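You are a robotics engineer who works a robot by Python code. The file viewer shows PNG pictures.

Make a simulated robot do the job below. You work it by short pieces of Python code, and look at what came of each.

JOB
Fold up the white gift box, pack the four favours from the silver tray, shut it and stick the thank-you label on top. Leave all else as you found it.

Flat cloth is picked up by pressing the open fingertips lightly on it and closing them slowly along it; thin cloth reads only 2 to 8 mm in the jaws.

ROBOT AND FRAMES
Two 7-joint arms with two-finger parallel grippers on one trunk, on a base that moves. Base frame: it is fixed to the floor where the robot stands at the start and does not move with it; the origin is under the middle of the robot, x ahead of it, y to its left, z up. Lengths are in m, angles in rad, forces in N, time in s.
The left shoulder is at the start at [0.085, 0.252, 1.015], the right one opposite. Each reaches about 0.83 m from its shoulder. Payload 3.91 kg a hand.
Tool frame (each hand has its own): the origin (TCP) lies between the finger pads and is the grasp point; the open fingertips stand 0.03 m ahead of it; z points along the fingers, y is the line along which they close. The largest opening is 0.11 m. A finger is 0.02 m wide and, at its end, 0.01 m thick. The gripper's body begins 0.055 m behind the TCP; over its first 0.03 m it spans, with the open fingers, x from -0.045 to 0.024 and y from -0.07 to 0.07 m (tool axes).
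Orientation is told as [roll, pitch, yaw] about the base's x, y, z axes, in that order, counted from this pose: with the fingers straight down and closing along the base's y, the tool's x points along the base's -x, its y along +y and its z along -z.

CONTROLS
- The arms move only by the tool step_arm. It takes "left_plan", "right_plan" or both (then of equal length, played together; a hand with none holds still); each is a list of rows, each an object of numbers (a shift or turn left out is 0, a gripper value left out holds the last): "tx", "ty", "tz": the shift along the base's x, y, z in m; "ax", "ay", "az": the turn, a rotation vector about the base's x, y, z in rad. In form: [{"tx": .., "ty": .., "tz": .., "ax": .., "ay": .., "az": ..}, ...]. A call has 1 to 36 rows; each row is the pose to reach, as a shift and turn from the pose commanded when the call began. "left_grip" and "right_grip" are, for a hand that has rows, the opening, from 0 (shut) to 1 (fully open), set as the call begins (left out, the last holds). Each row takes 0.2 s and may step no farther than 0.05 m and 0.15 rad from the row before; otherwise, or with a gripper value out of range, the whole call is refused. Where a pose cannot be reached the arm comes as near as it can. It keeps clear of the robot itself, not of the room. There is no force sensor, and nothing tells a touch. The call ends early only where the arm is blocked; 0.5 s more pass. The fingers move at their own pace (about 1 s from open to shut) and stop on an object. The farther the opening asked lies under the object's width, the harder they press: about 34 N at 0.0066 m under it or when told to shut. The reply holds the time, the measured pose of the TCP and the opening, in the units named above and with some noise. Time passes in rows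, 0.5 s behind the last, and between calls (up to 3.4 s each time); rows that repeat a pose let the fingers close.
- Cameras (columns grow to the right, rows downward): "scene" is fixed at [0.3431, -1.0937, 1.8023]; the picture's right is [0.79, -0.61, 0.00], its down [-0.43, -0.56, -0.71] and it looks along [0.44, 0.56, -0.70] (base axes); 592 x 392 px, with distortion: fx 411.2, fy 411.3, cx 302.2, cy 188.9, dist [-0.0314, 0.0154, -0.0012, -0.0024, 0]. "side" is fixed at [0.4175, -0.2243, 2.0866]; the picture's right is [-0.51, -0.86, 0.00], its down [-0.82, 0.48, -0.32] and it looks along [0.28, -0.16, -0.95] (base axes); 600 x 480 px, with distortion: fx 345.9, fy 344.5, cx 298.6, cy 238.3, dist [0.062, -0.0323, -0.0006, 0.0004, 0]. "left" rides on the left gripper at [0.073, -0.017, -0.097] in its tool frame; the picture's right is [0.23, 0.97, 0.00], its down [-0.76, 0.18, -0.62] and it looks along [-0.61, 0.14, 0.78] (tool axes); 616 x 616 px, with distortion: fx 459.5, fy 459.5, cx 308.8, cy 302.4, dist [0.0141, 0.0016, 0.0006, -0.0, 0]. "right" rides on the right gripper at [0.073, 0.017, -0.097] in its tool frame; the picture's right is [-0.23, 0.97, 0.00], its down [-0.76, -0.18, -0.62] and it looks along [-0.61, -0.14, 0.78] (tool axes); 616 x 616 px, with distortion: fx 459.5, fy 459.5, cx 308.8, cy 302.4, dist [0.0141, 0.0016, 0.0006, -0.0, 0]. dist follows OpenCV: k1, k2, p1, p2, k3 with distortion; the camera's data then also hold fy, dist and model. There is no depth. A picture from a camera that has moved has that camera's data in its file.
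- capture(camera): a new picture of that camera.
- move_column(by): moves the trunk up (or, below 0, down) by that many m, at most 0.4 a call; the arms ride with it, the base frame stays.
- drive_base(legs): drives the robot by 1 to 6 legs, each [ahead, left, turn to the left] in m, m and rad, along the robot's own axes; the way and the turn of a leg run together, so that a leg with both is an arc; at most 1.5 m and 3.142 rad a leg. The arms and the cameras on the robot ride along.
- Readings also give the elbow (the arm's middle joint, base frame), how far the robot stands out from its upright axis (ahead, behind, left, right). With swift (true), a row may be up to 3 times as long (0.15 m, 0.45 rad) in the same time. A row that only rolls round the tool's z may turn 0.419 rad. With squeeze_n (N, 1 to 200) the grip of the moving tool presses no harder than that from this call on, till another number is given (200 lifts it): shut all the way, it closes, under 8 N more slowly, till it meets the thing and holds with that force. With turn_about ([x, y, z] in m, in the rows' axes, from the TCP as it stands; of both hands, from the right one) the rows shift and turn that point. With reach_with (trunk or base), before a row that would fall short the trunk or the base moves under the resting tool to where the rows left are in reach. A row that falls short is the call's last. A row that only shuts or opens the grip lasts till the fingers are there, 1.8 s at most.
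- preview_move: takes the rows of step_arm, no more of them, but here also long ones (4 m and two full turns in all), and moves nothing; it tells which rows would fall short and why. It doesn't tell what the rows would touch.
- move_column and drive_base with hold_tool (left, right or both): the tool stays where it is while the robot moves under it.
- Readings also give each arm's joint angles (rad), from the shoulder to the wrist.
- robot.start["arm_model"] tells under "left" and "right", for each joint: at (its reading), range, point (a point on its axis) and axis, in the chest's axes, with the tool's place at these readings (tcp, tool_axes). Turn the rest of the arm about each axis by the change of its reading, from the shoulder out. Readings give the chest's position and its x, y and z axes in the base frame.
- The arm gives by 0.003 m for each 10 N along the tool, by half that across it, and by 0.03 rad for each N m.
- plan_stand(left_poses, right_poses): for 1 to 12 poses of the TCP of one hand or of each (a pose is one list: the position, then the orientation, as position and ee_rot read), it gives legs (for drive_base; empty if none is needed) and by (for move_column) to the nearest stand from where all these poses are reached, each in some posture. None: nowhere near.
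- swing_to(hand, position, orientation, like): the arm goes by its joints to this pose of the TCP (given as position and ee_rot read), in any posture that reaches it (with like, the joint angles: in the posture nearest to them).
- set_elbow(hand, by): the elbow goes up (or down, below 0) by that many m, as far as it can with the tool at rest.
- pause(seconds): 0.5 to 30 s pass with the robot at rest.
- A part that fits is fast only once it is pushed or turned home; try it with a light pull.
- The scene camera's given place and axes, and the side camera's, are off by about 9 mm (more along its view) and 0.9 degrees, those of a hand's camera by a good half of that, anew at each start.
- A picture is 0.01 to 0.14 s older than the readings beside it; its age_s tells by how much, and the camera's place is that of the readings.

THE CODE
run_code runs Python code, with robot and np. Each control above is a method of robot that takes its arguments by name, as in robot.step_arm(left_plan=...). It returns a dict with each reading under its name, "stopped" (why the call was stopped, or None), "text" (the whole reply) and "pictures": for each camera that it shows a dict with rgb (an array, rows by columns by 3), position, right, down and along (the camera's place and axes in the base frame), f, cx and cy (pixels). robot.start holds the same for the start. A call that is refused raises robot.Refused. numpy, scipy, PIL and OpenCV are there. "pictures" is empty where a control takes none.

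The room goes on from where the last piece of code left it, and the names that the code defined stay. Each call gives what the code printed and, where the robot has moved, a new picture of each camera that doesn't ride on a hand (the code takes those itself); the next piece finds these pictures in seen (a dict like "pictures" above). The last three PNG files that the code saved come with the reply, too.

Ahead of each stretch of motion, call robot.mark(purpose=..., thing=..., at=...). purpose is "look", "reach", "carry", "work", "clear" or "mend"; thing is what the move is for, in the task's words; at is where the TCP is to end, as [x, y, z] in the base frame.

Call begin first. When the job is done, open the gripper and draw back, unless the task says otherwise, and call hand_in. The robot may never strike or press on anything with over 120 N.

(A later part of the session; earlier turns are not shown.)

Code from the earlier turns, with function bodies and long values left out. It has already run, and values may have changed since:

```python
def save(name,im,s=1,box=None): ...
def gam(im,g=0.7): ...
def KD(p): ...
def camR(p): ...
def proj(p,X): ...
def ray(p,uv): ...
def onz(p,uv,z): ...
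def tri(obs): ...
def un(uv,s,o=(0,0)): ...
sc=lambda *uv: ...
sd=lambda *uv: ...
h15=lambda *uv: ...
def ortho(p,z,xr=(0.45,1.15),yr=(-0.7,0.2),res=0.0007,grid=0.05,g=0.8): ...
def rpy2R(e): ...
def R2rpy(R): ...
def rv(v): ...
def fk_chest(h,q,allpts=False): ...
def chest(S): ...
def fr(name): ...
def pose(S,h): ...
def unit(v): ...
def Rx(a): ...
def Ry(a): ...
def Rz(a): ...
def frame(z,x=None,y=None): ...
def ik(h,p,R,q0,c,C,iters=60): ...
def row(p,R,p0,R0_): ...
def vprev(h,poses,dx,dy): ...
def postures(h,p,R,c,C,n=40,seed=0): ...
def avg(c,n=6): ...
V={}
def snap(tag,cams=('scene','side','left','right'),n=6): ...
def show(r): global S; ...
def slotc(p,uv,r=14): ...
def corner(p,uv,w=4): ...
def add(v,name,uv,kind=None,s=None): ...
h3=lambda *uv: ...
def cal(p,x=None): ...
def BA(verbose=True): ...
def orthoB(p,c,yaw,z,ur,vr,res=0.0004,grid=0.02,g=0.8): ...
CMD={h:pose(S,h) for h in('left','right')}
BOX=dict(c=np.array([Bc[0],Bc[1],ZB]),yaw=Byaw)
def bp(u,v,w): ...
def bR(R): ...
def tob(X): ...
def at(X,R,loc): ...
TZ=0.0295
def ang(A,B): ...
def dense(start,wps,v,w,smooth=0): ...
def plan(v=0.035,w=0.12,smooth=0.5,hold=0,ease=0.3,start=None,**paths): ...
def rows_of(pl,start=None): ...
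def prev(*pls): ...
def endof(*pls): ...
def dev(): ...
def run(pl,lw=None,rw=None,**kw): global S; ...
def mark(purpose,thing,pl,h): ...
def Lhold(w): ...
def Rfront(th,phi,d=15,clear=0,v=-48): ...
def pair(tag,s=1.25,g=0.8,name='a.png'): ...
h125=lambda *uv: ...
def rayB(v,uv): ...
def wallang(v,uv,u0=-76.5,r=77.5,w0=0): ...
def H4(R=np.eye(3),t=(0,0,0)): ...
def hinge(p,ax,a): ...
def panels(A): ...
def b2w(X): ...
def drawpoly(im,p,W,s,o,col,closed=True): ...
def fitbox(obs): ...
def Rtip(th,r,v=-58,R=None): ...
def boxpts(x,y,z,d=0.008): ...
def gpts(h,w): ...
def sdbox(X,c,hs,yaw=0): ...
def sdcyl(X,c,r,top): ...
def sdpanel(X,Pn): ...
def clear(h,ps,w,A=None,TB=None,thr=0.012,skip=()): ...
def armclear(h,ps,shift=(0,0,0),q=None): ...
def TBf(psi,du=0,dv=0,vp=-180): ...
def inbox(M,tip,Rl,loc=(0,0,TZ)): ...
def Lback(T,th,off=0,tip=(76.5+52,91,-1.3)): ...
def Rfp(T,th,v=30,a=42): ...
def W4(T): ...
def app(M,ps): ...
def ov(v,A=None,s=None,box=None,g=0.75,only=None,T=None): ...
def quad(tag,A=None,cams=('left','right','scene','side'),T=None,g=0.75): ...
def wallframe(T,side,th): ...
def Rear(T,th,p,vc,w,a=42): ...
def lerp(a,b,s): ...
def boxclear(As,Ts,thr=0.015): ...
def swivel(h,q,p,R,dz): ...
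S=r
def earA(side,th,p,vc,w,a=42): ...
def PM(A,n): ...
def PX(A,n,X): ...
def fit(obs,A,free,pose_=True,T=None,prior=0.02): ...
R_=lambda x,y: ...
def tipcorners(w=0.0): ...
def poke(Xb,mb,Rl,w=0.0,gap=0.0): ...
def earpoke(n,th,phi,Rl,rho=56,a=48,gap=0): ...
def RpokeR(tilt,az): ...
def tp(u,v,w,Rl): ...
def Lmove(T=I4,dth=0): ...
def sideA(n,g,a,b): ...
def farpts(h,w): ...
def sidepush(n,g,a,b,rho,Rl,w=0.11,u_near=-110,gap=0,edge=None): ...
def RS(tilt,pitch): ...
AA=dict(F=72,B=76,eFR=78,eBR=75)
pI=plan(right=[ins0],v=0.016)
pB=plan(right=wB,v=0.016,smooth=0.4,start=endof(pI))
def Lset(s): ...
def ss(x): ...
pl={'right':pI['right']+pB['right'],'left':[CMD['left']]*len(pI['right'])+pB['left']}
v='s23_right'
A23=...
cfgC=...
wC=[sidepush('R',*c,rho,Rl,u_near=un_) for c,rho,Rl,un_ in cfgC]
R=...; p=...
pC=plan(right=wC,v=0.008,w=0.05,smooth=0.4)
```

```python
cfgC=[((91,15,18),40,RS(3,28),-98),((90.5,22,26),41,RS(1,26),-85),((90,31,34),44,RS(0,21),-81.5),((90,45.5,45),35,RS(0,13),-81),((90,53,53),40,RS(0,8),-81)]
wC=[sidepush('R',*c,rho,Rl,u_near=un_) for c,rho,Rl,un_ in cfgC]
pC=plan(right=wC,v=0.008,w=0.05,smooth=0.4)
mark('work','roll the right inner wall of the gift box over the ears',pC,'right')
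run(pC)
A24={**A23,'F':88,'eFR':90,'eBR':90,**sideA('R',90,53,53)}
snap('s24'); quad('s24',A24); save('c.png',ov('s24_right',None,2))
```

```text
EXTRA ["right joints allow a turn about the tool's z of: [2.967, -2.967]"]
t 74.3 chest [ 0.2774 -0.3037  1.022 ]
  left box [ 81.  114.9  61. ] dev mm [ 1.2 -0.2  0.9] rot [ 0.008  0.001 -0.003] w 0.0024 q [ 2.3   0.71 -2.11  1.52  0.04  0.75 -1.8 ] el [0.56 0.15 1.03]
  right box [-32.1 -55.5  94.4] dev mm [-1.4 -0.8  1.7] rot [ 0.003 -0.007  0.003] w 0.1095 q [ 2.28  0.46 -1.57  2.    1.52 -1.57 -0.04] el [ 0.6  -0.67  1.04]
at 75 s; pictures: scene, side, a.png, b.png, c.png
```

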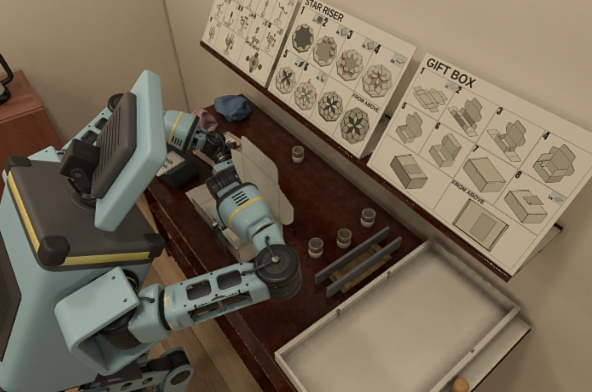

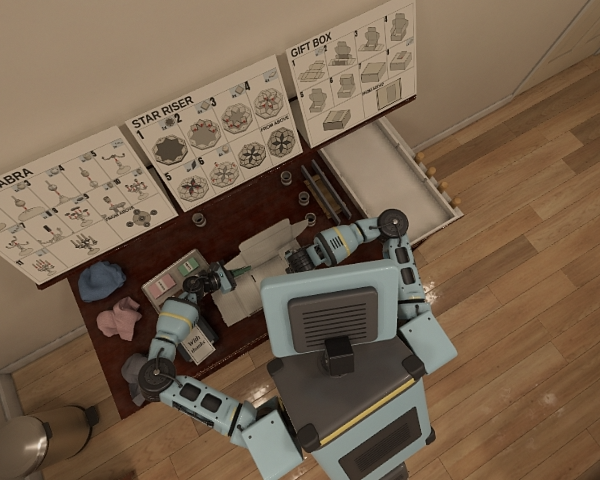

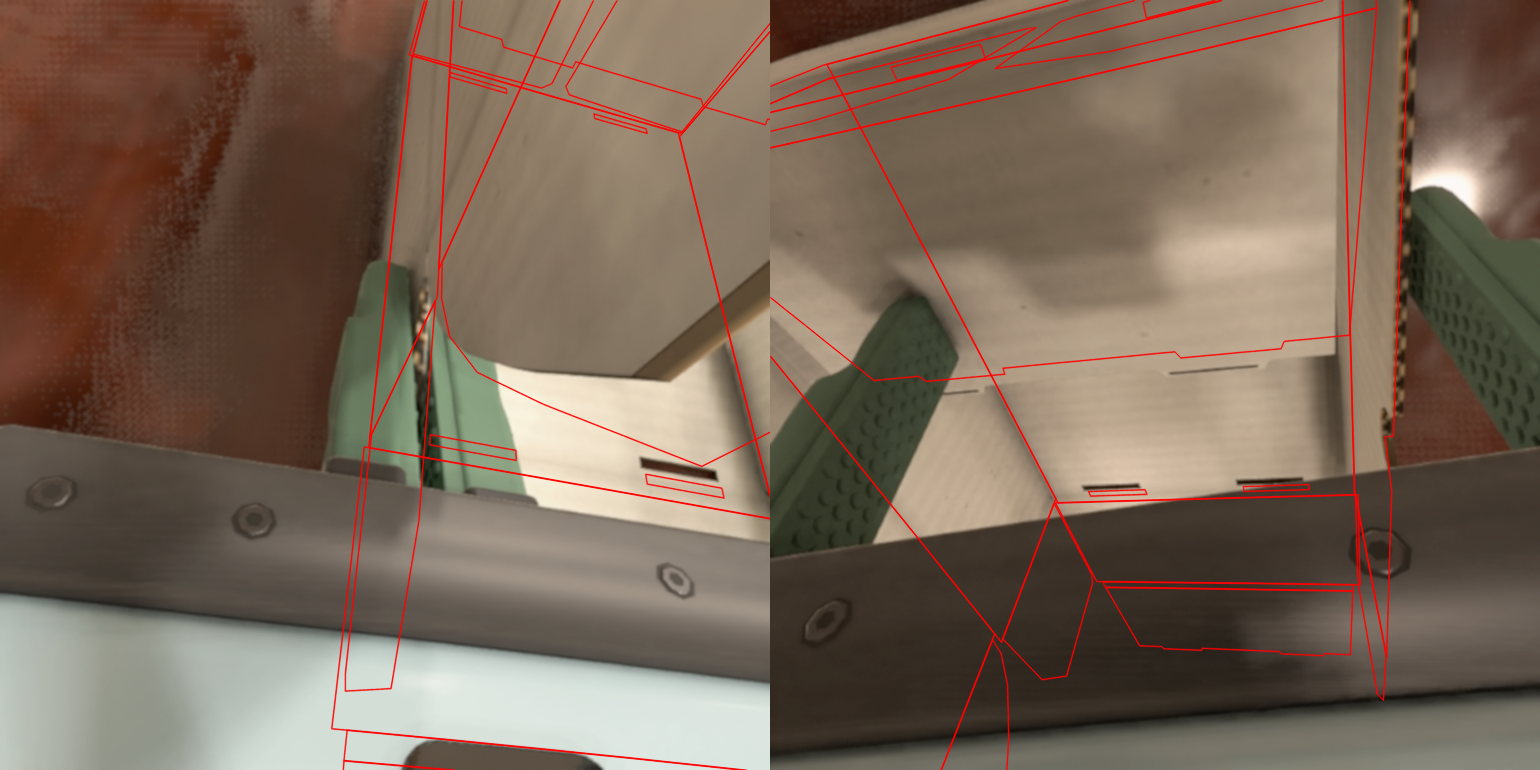

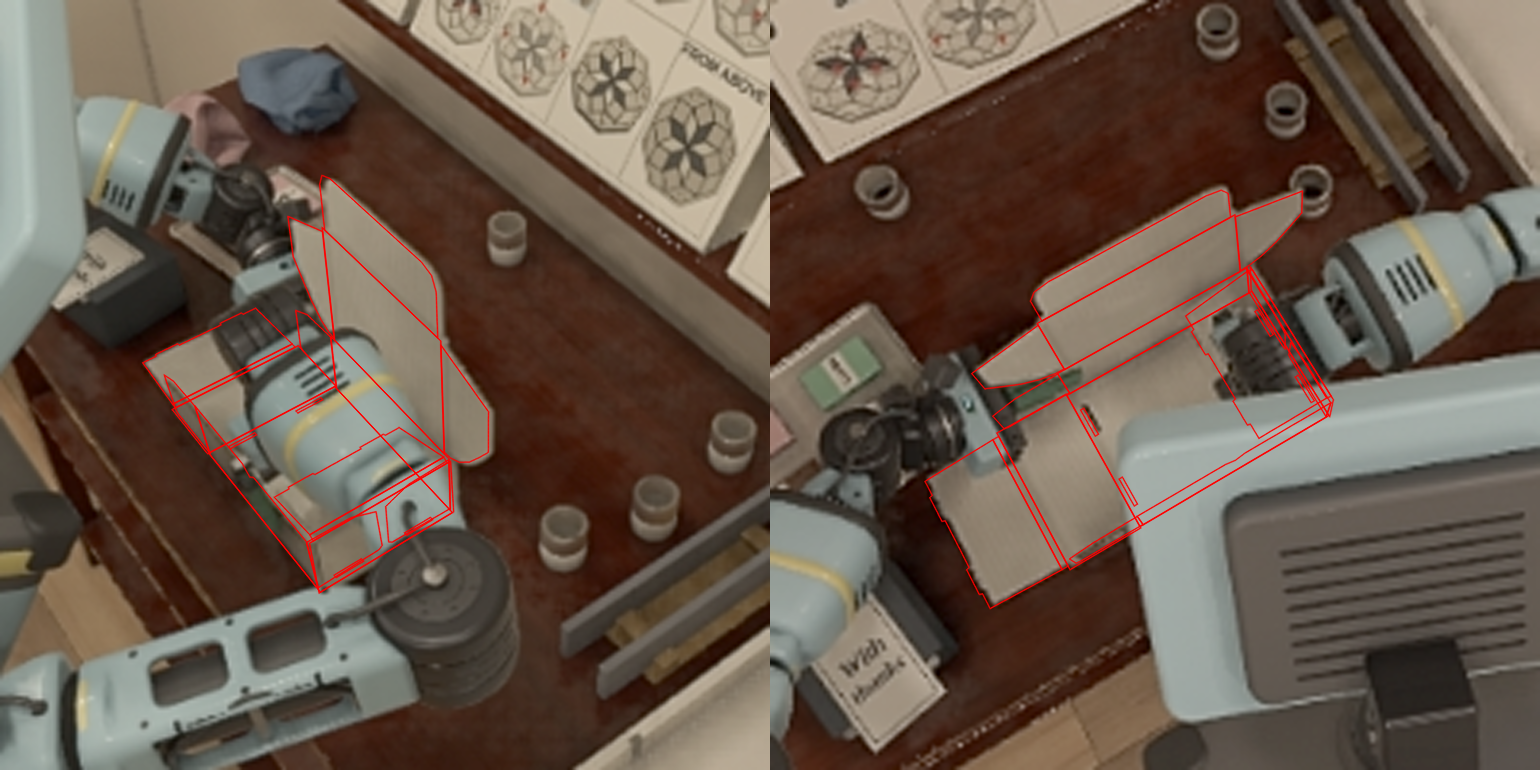

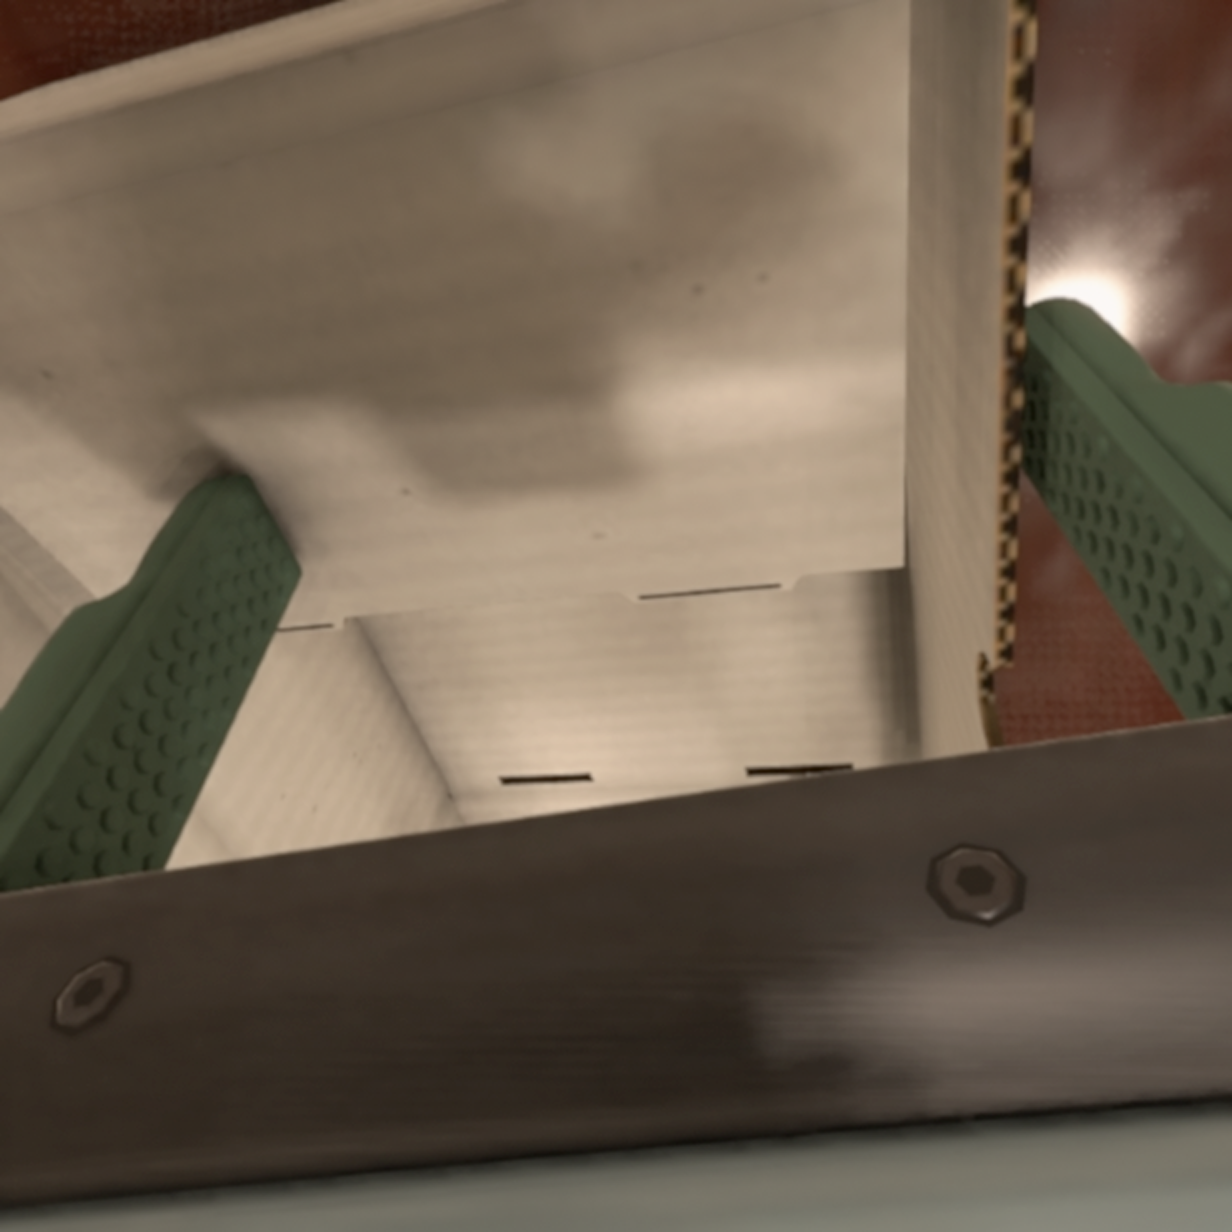

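```python
v='s24_right'; h2=lambda *uv: un(uv,2)
A24=fit([(v,h2(545,778),'base',(40.5,101.8,0)),(v,h2(800,769),'base',(-40.5,101.8,0)),('s24_left',slotc(V['s24_left'],h125(678,469),50),'base',(-40.5,101.8,0)),
 (v,h2(904,566),'iR',(-71,-269,-2.3)),(v,h2(346,617),'iR',(26,-269,-2.3)),(v,h2(625,592),'iR',(-26,-269,-2.3)),(v,h2(1022,5),'F',(-154,-105,-1.15),(-154,0,-1.15)),(v,h2(1004,660),'F',(-154,-10.5,-1.15)),
 (v,h2(410,705),'base',(76.5,-100,0),(76.5,100,0))],A24,['F','oR','iR'],prior=0.1)
cfgD=[((90,60,61),44,RS(0,4),-81),((90,68,68),48,RS(-1,0),-81),((90,76,76),52,RS(-3,0),-81),((90,83,83),56,RS(-5,0),-81),((90,90,90),60,RS(-6,0),-81)]
wD=[sidepush('R',*c,rho,Rl,u_near=un_) for c,rho,Rl,un_ in cfgD]
p,R=pose(S,'right'); print(tob(p+R@[0,-0.055,TZ]).round(0),tob(p+R@[0,0.055,TZ]).round(0))
for p,R in wD: print(tob(p+R@[0,-0.055,TZ]).round(1),tob(p+R@[0,0.055,TZ]).round(1))
clear('right',wD,0.11,[{**A24,**sideA('R',*c[0])} for c in cfgD],thr=0.012)
pD=plan(right=wD,v=0.008,w=0.05,smooth=0.3); prev(pD)
```

```text
pose d [ 3.  -5.6  0.8] {'F': 85.7, 'B': 88.5, 'eFR': 90, 'eBR': 90, 'oR': 93.6, 'sR': 53, 'iR': 45.8} res [ 0.5  0.1  0.4 -0.6 -0.4 -0.1  0.6 -0.4  0.1  0.4 -0.2 -0.1 -0.1  0.2  0.6 -1.7]
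[ 23. -50.  73.] [-86. -49.  57.]
[ 28.7 -54.5  58.6] [-81.  -54.5  50.9]
[ 29.  -58.   45.3] [-81.  -58.   45.3]
[ 29.  -66.4  32.2] [-81.  -66.4  32.2]
[ 29.  -77.   22.2] [-81.  -77.   22.2]
[ 29.  -90.5  15. ] [-81.  -90.5  15. ]
right close: f+-F 0@1, f--iR 1@0, f--eBR 5@4, f+-eFR 6@4, f--sR 6@4, f--oR 9@4, f+-iR 9@4, f+-oR 9@4, f+-sR 9@4
rows [10] -> every row is in reach
at 75 s; pictures: scene, side
```

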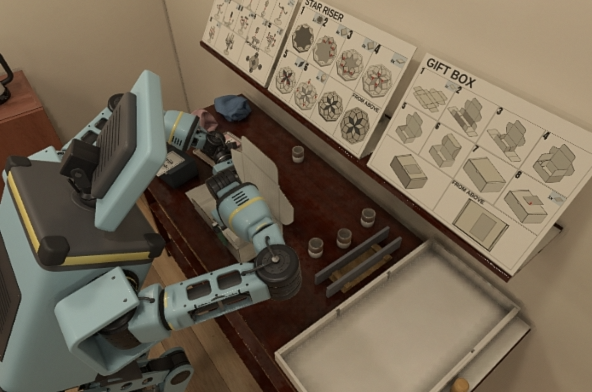

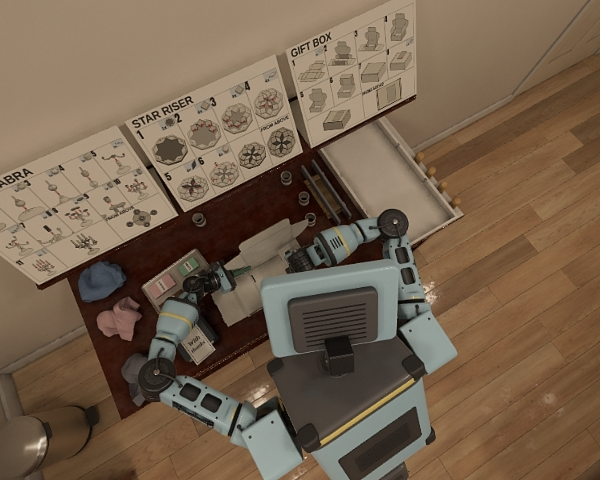

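```python
pD=plan(right=wD,v=0.007,w=0.05,smooth=0.3)
mark('work','press the right inner wall of the gift box into its slots',pD,'right')
run(pD)
A25={**A24,'F':88,**sideA('R',90,90,90)}
snap('s25'); quad('s25',A25); save('c.png',ov('s25_right',None,2))
```

```text
EXTRA ["right joints allow a turn about the tool's z of: [3.142, -2.793]"]
t 77.2 chest [ 0.2774 -0.3035  1.0221]
  left box [ 78.  114.1  63.3] dev mm [-0.4 -5.5  3.2] rot [ 0.    -0.001  0.015] w 0.0031 q [ 2.3   0.71 -2.1   1.54  0.04  0.72 -1.81] el [0.57 0.15 1.03]
  right box [-27.  -83.5  47.8] dev mm [-1.1  3.8  3.4] rot [ 0.022 -0.008  0.033] w 0.1095 q [ 2.2   0.49 -1.62  1.91  1.54 -1.6  -0.2 ] el [ 0.6  -0.68  1.01]
at 77 s; pictures: scene, side, a.png, b.png, c.png
```

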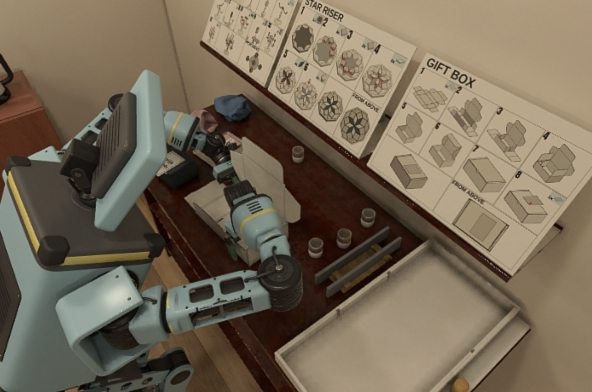

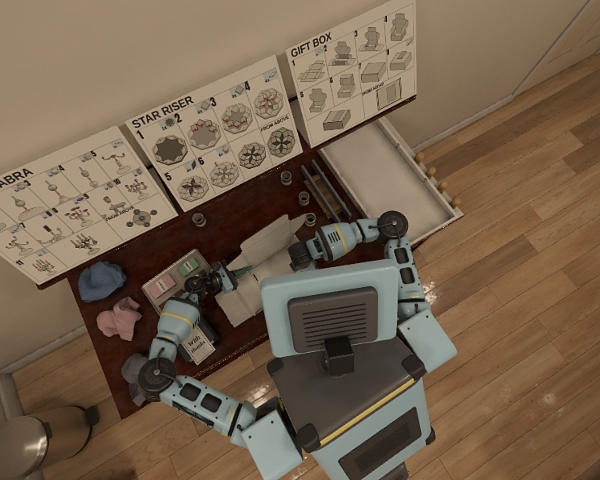

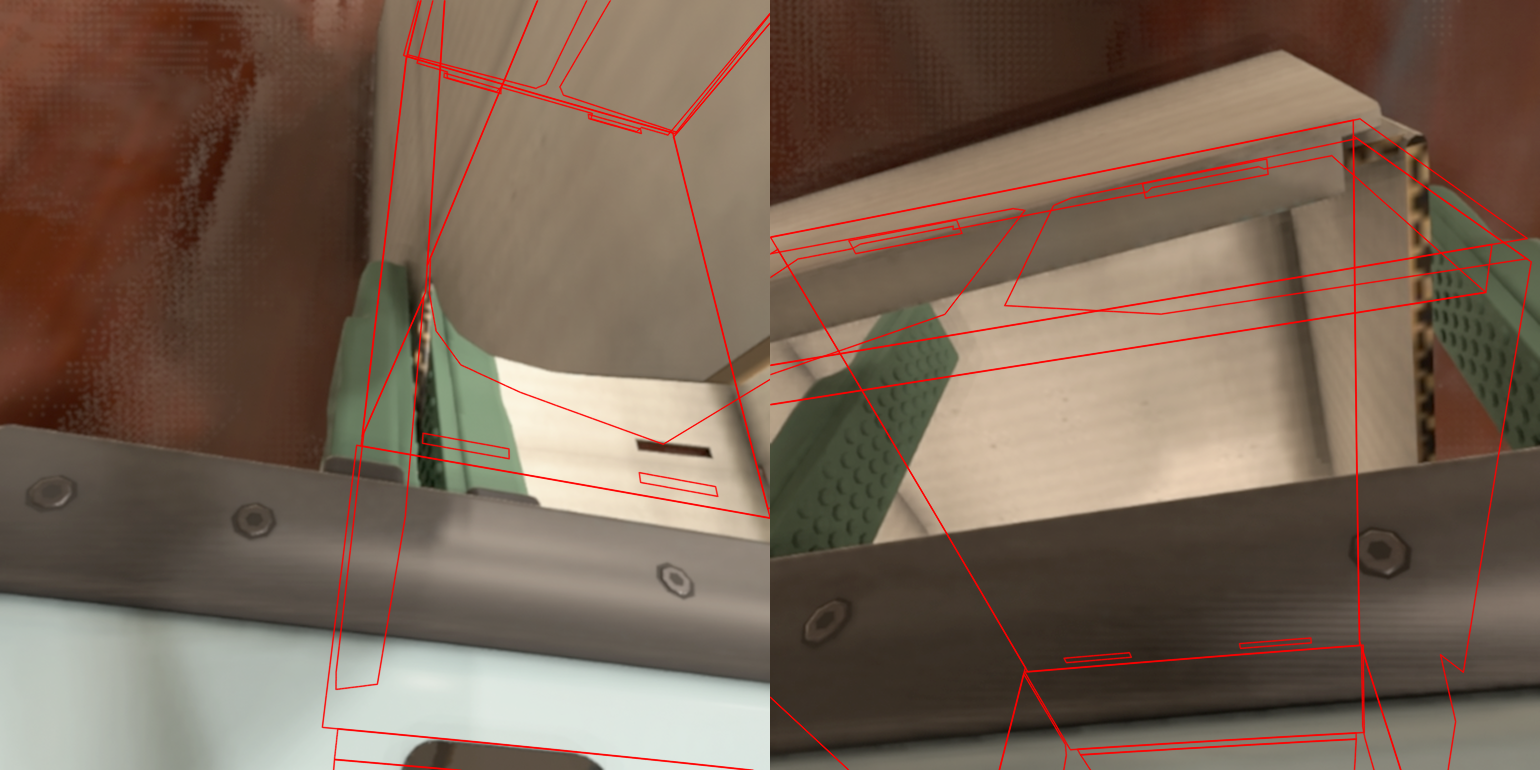

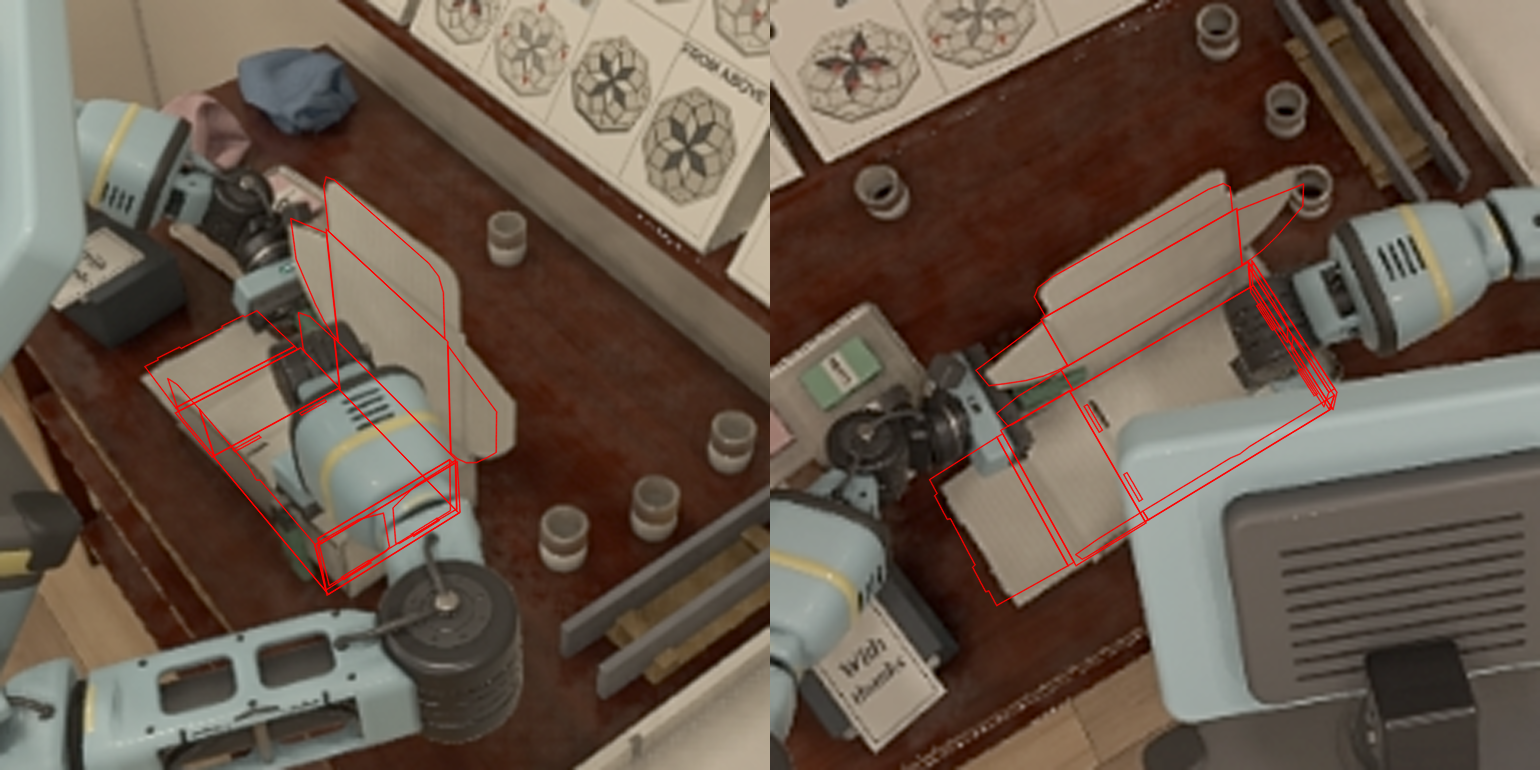

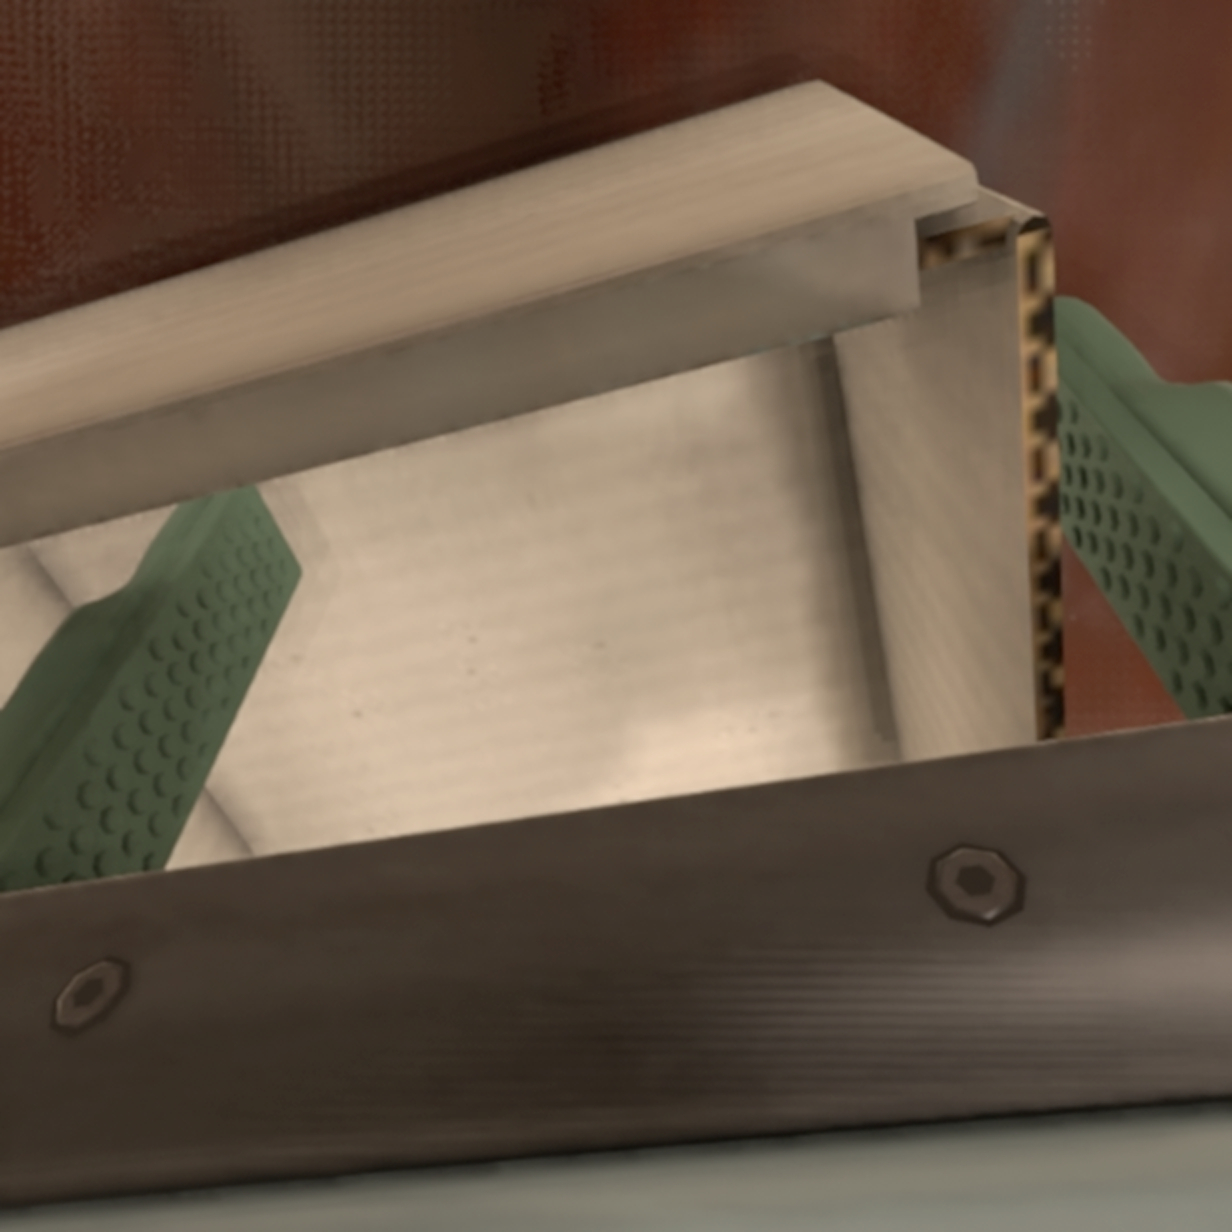

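```python
v='s25_right'; BOXold=dict(BOX)
A25=fit([(v,h2(820,80),'oR',(-78,-108.5,-2.3)),(v,h2(0,325),'oR',(-78,-108.5,-2.3),(78,-108.5,-2.3)),(v,h2(975,168),'oR',(-78,-186.5,-2.3)),(v,h2(1035,228),'F',(-154,-105,-1.15)),(v,h2(1050,735),'F',(-154,-105,-1.15),(-154,0,-1.15)),
 (v,h2(833,345),'base',(-76.5,-100,0),(-76.5,100,0)),(v,h2(900,755),'base',(-76.5,-100,0),(-76.5,100,0)),(v,h2(35,548),'base',(76.5,-100,0),(76.5,100,0)),(v,h2(250,850),'base',(76.5,-100,0),(76.5,100,0)),
 ('s25_left',slotc(V['s25_left'],h125(674,448),50),'base',(-40.5,101.8,0))],A25,['F','oR'],prior=0.02)
p,R=pose(S,'right'); print('far tip outer corner',tob(p+R@[0.0095,-0.059,TZ]).round(1),'near',tob(p+R@[0,0.055,TZ]).round(1))
quad('s25',A25)
save('c.png',ov('s25_side',None,8,(235,205,335,305)))
```

```text
pose d [  8.1 -10.1   4.6] {'F': 86.9, 'B': 88.5, 'eFR': 90, 'eBR': 90, 'oR': 89.9, 'sR': 90, 'iR': 90} res [-1.1 -1.   0.5  0.2 -0.   0.1  0.9  0.2  1.4  0.9 -0.9  0.3 -0.9  0.2]
far tip outer corner [ 17.7 -85.1  19.7] near [-95.7 -70.2  17.9]
at 77 s; pictures: a.png, b.png, c.png
```

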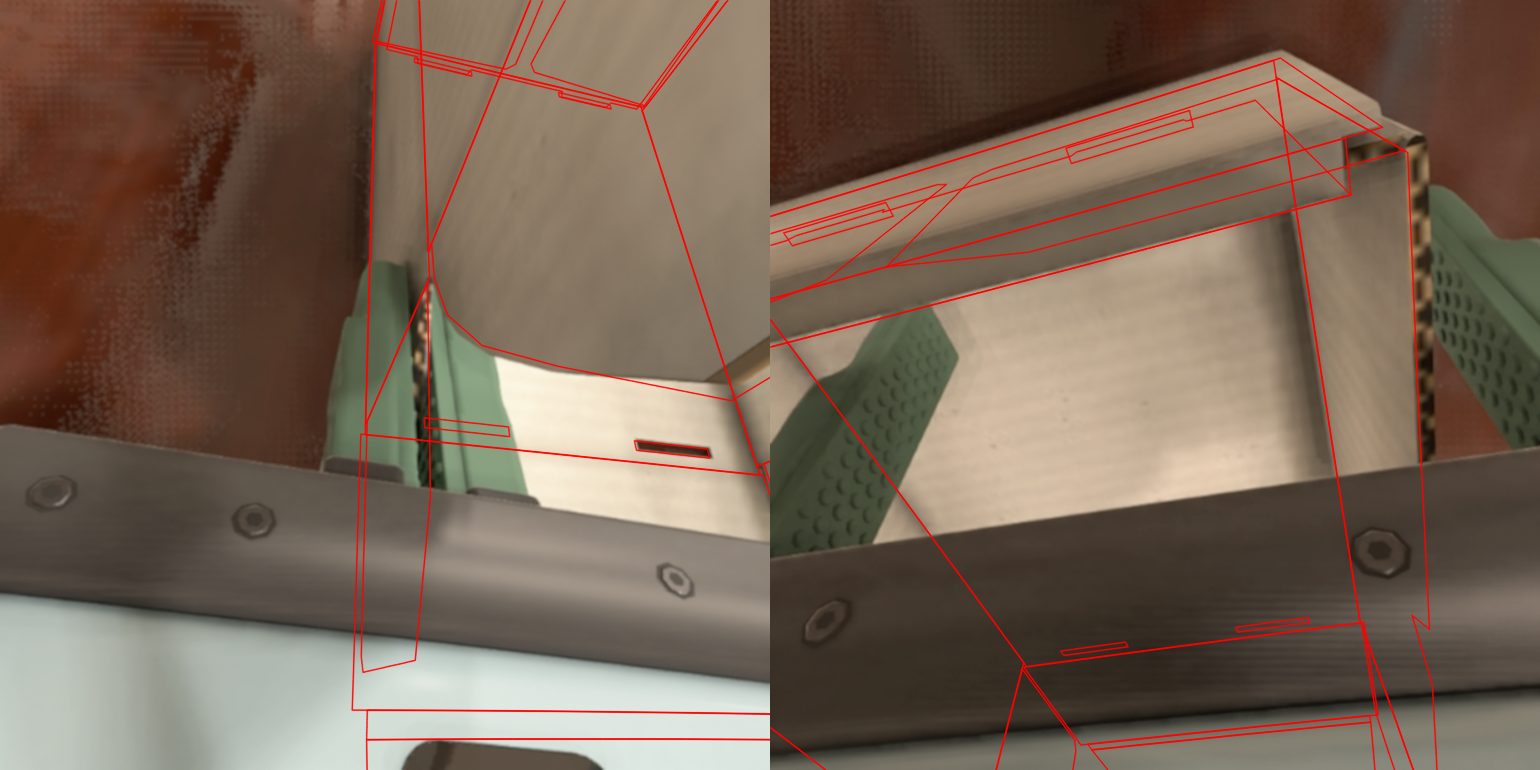

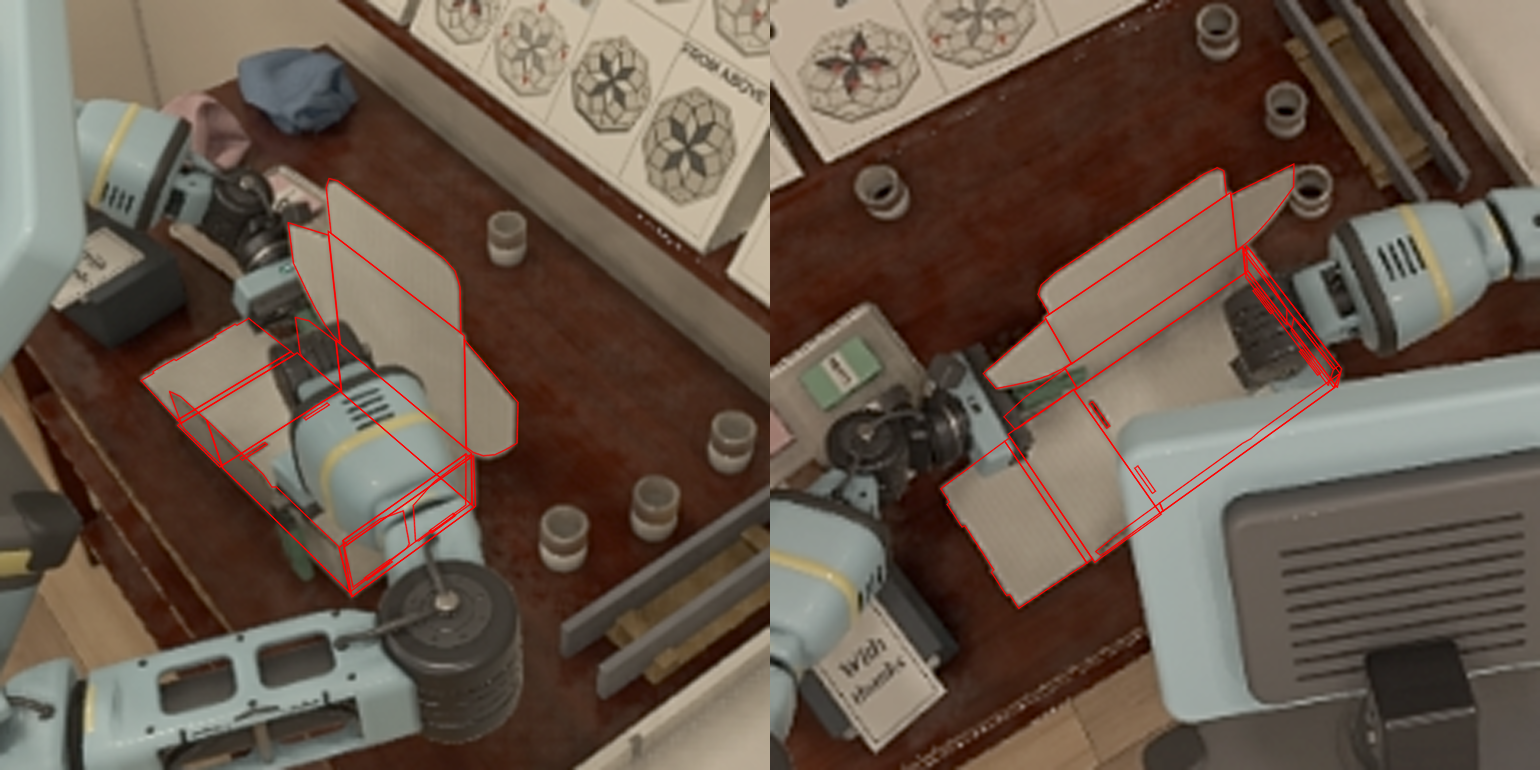

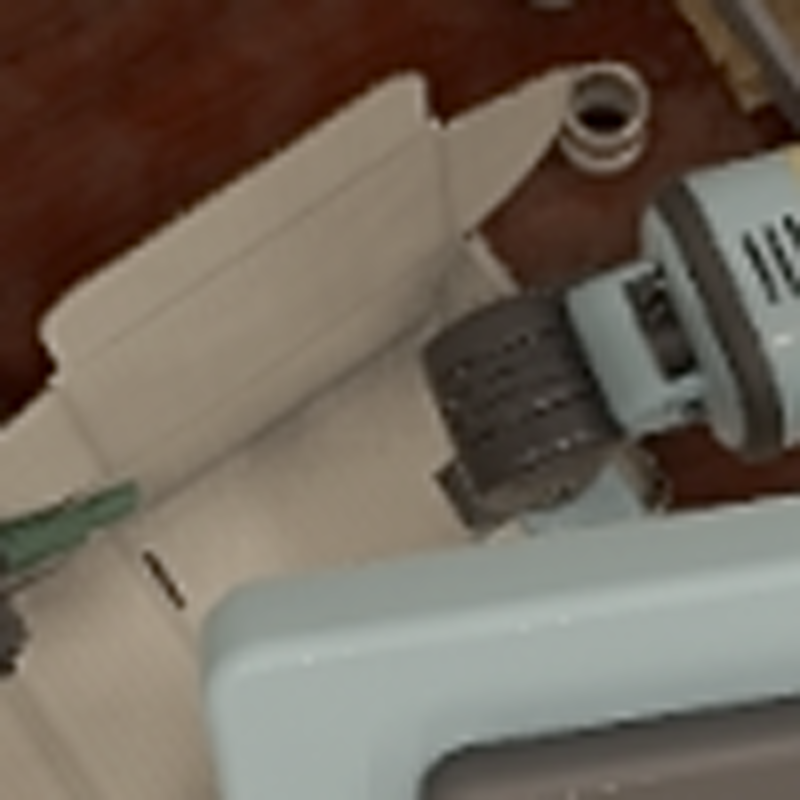

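```python
p,R=CMD['right']
pl=plan(right=[(p+[0,-0.001,0.006],R)],v=0.0018,smooth=0)
mark('mend','press the right inner wall of the gift box into its slots',pl,'right')
run(pl)
snap('s26'); quad('s26',A25); save('c.png',ov('s26_right',None,2))
```

```text
EXTRA ["right joints allow a turn about the tool's z of: [3.142, -2.793]"]
t 78.3 chest [ 0.2769 -0.3032  1.0287]
  left box [ 79.8 118.1  63.2] dev mm [-0.3 -5.5  3.1] rot [-0.007 -0.     0.012] w 0.0033 q [ 2.27  0.7  -2.1   1.52  0.05  0.72 -1.82] el [0.57 0.15 1.02]
  right box [-41.4 -72.   53.2] dev mm [-1.4  3.1  2.8] rot [ 0.016 -0.004  0.029] w 0.1096 q [ 2.2   0.49 -1.63  1.9   1.55 -1.6  -0.2 ] el [ 0.6  -0.69  1.02]
at 78 s; pictures: scene, side, a.png, b.png, c.png
```

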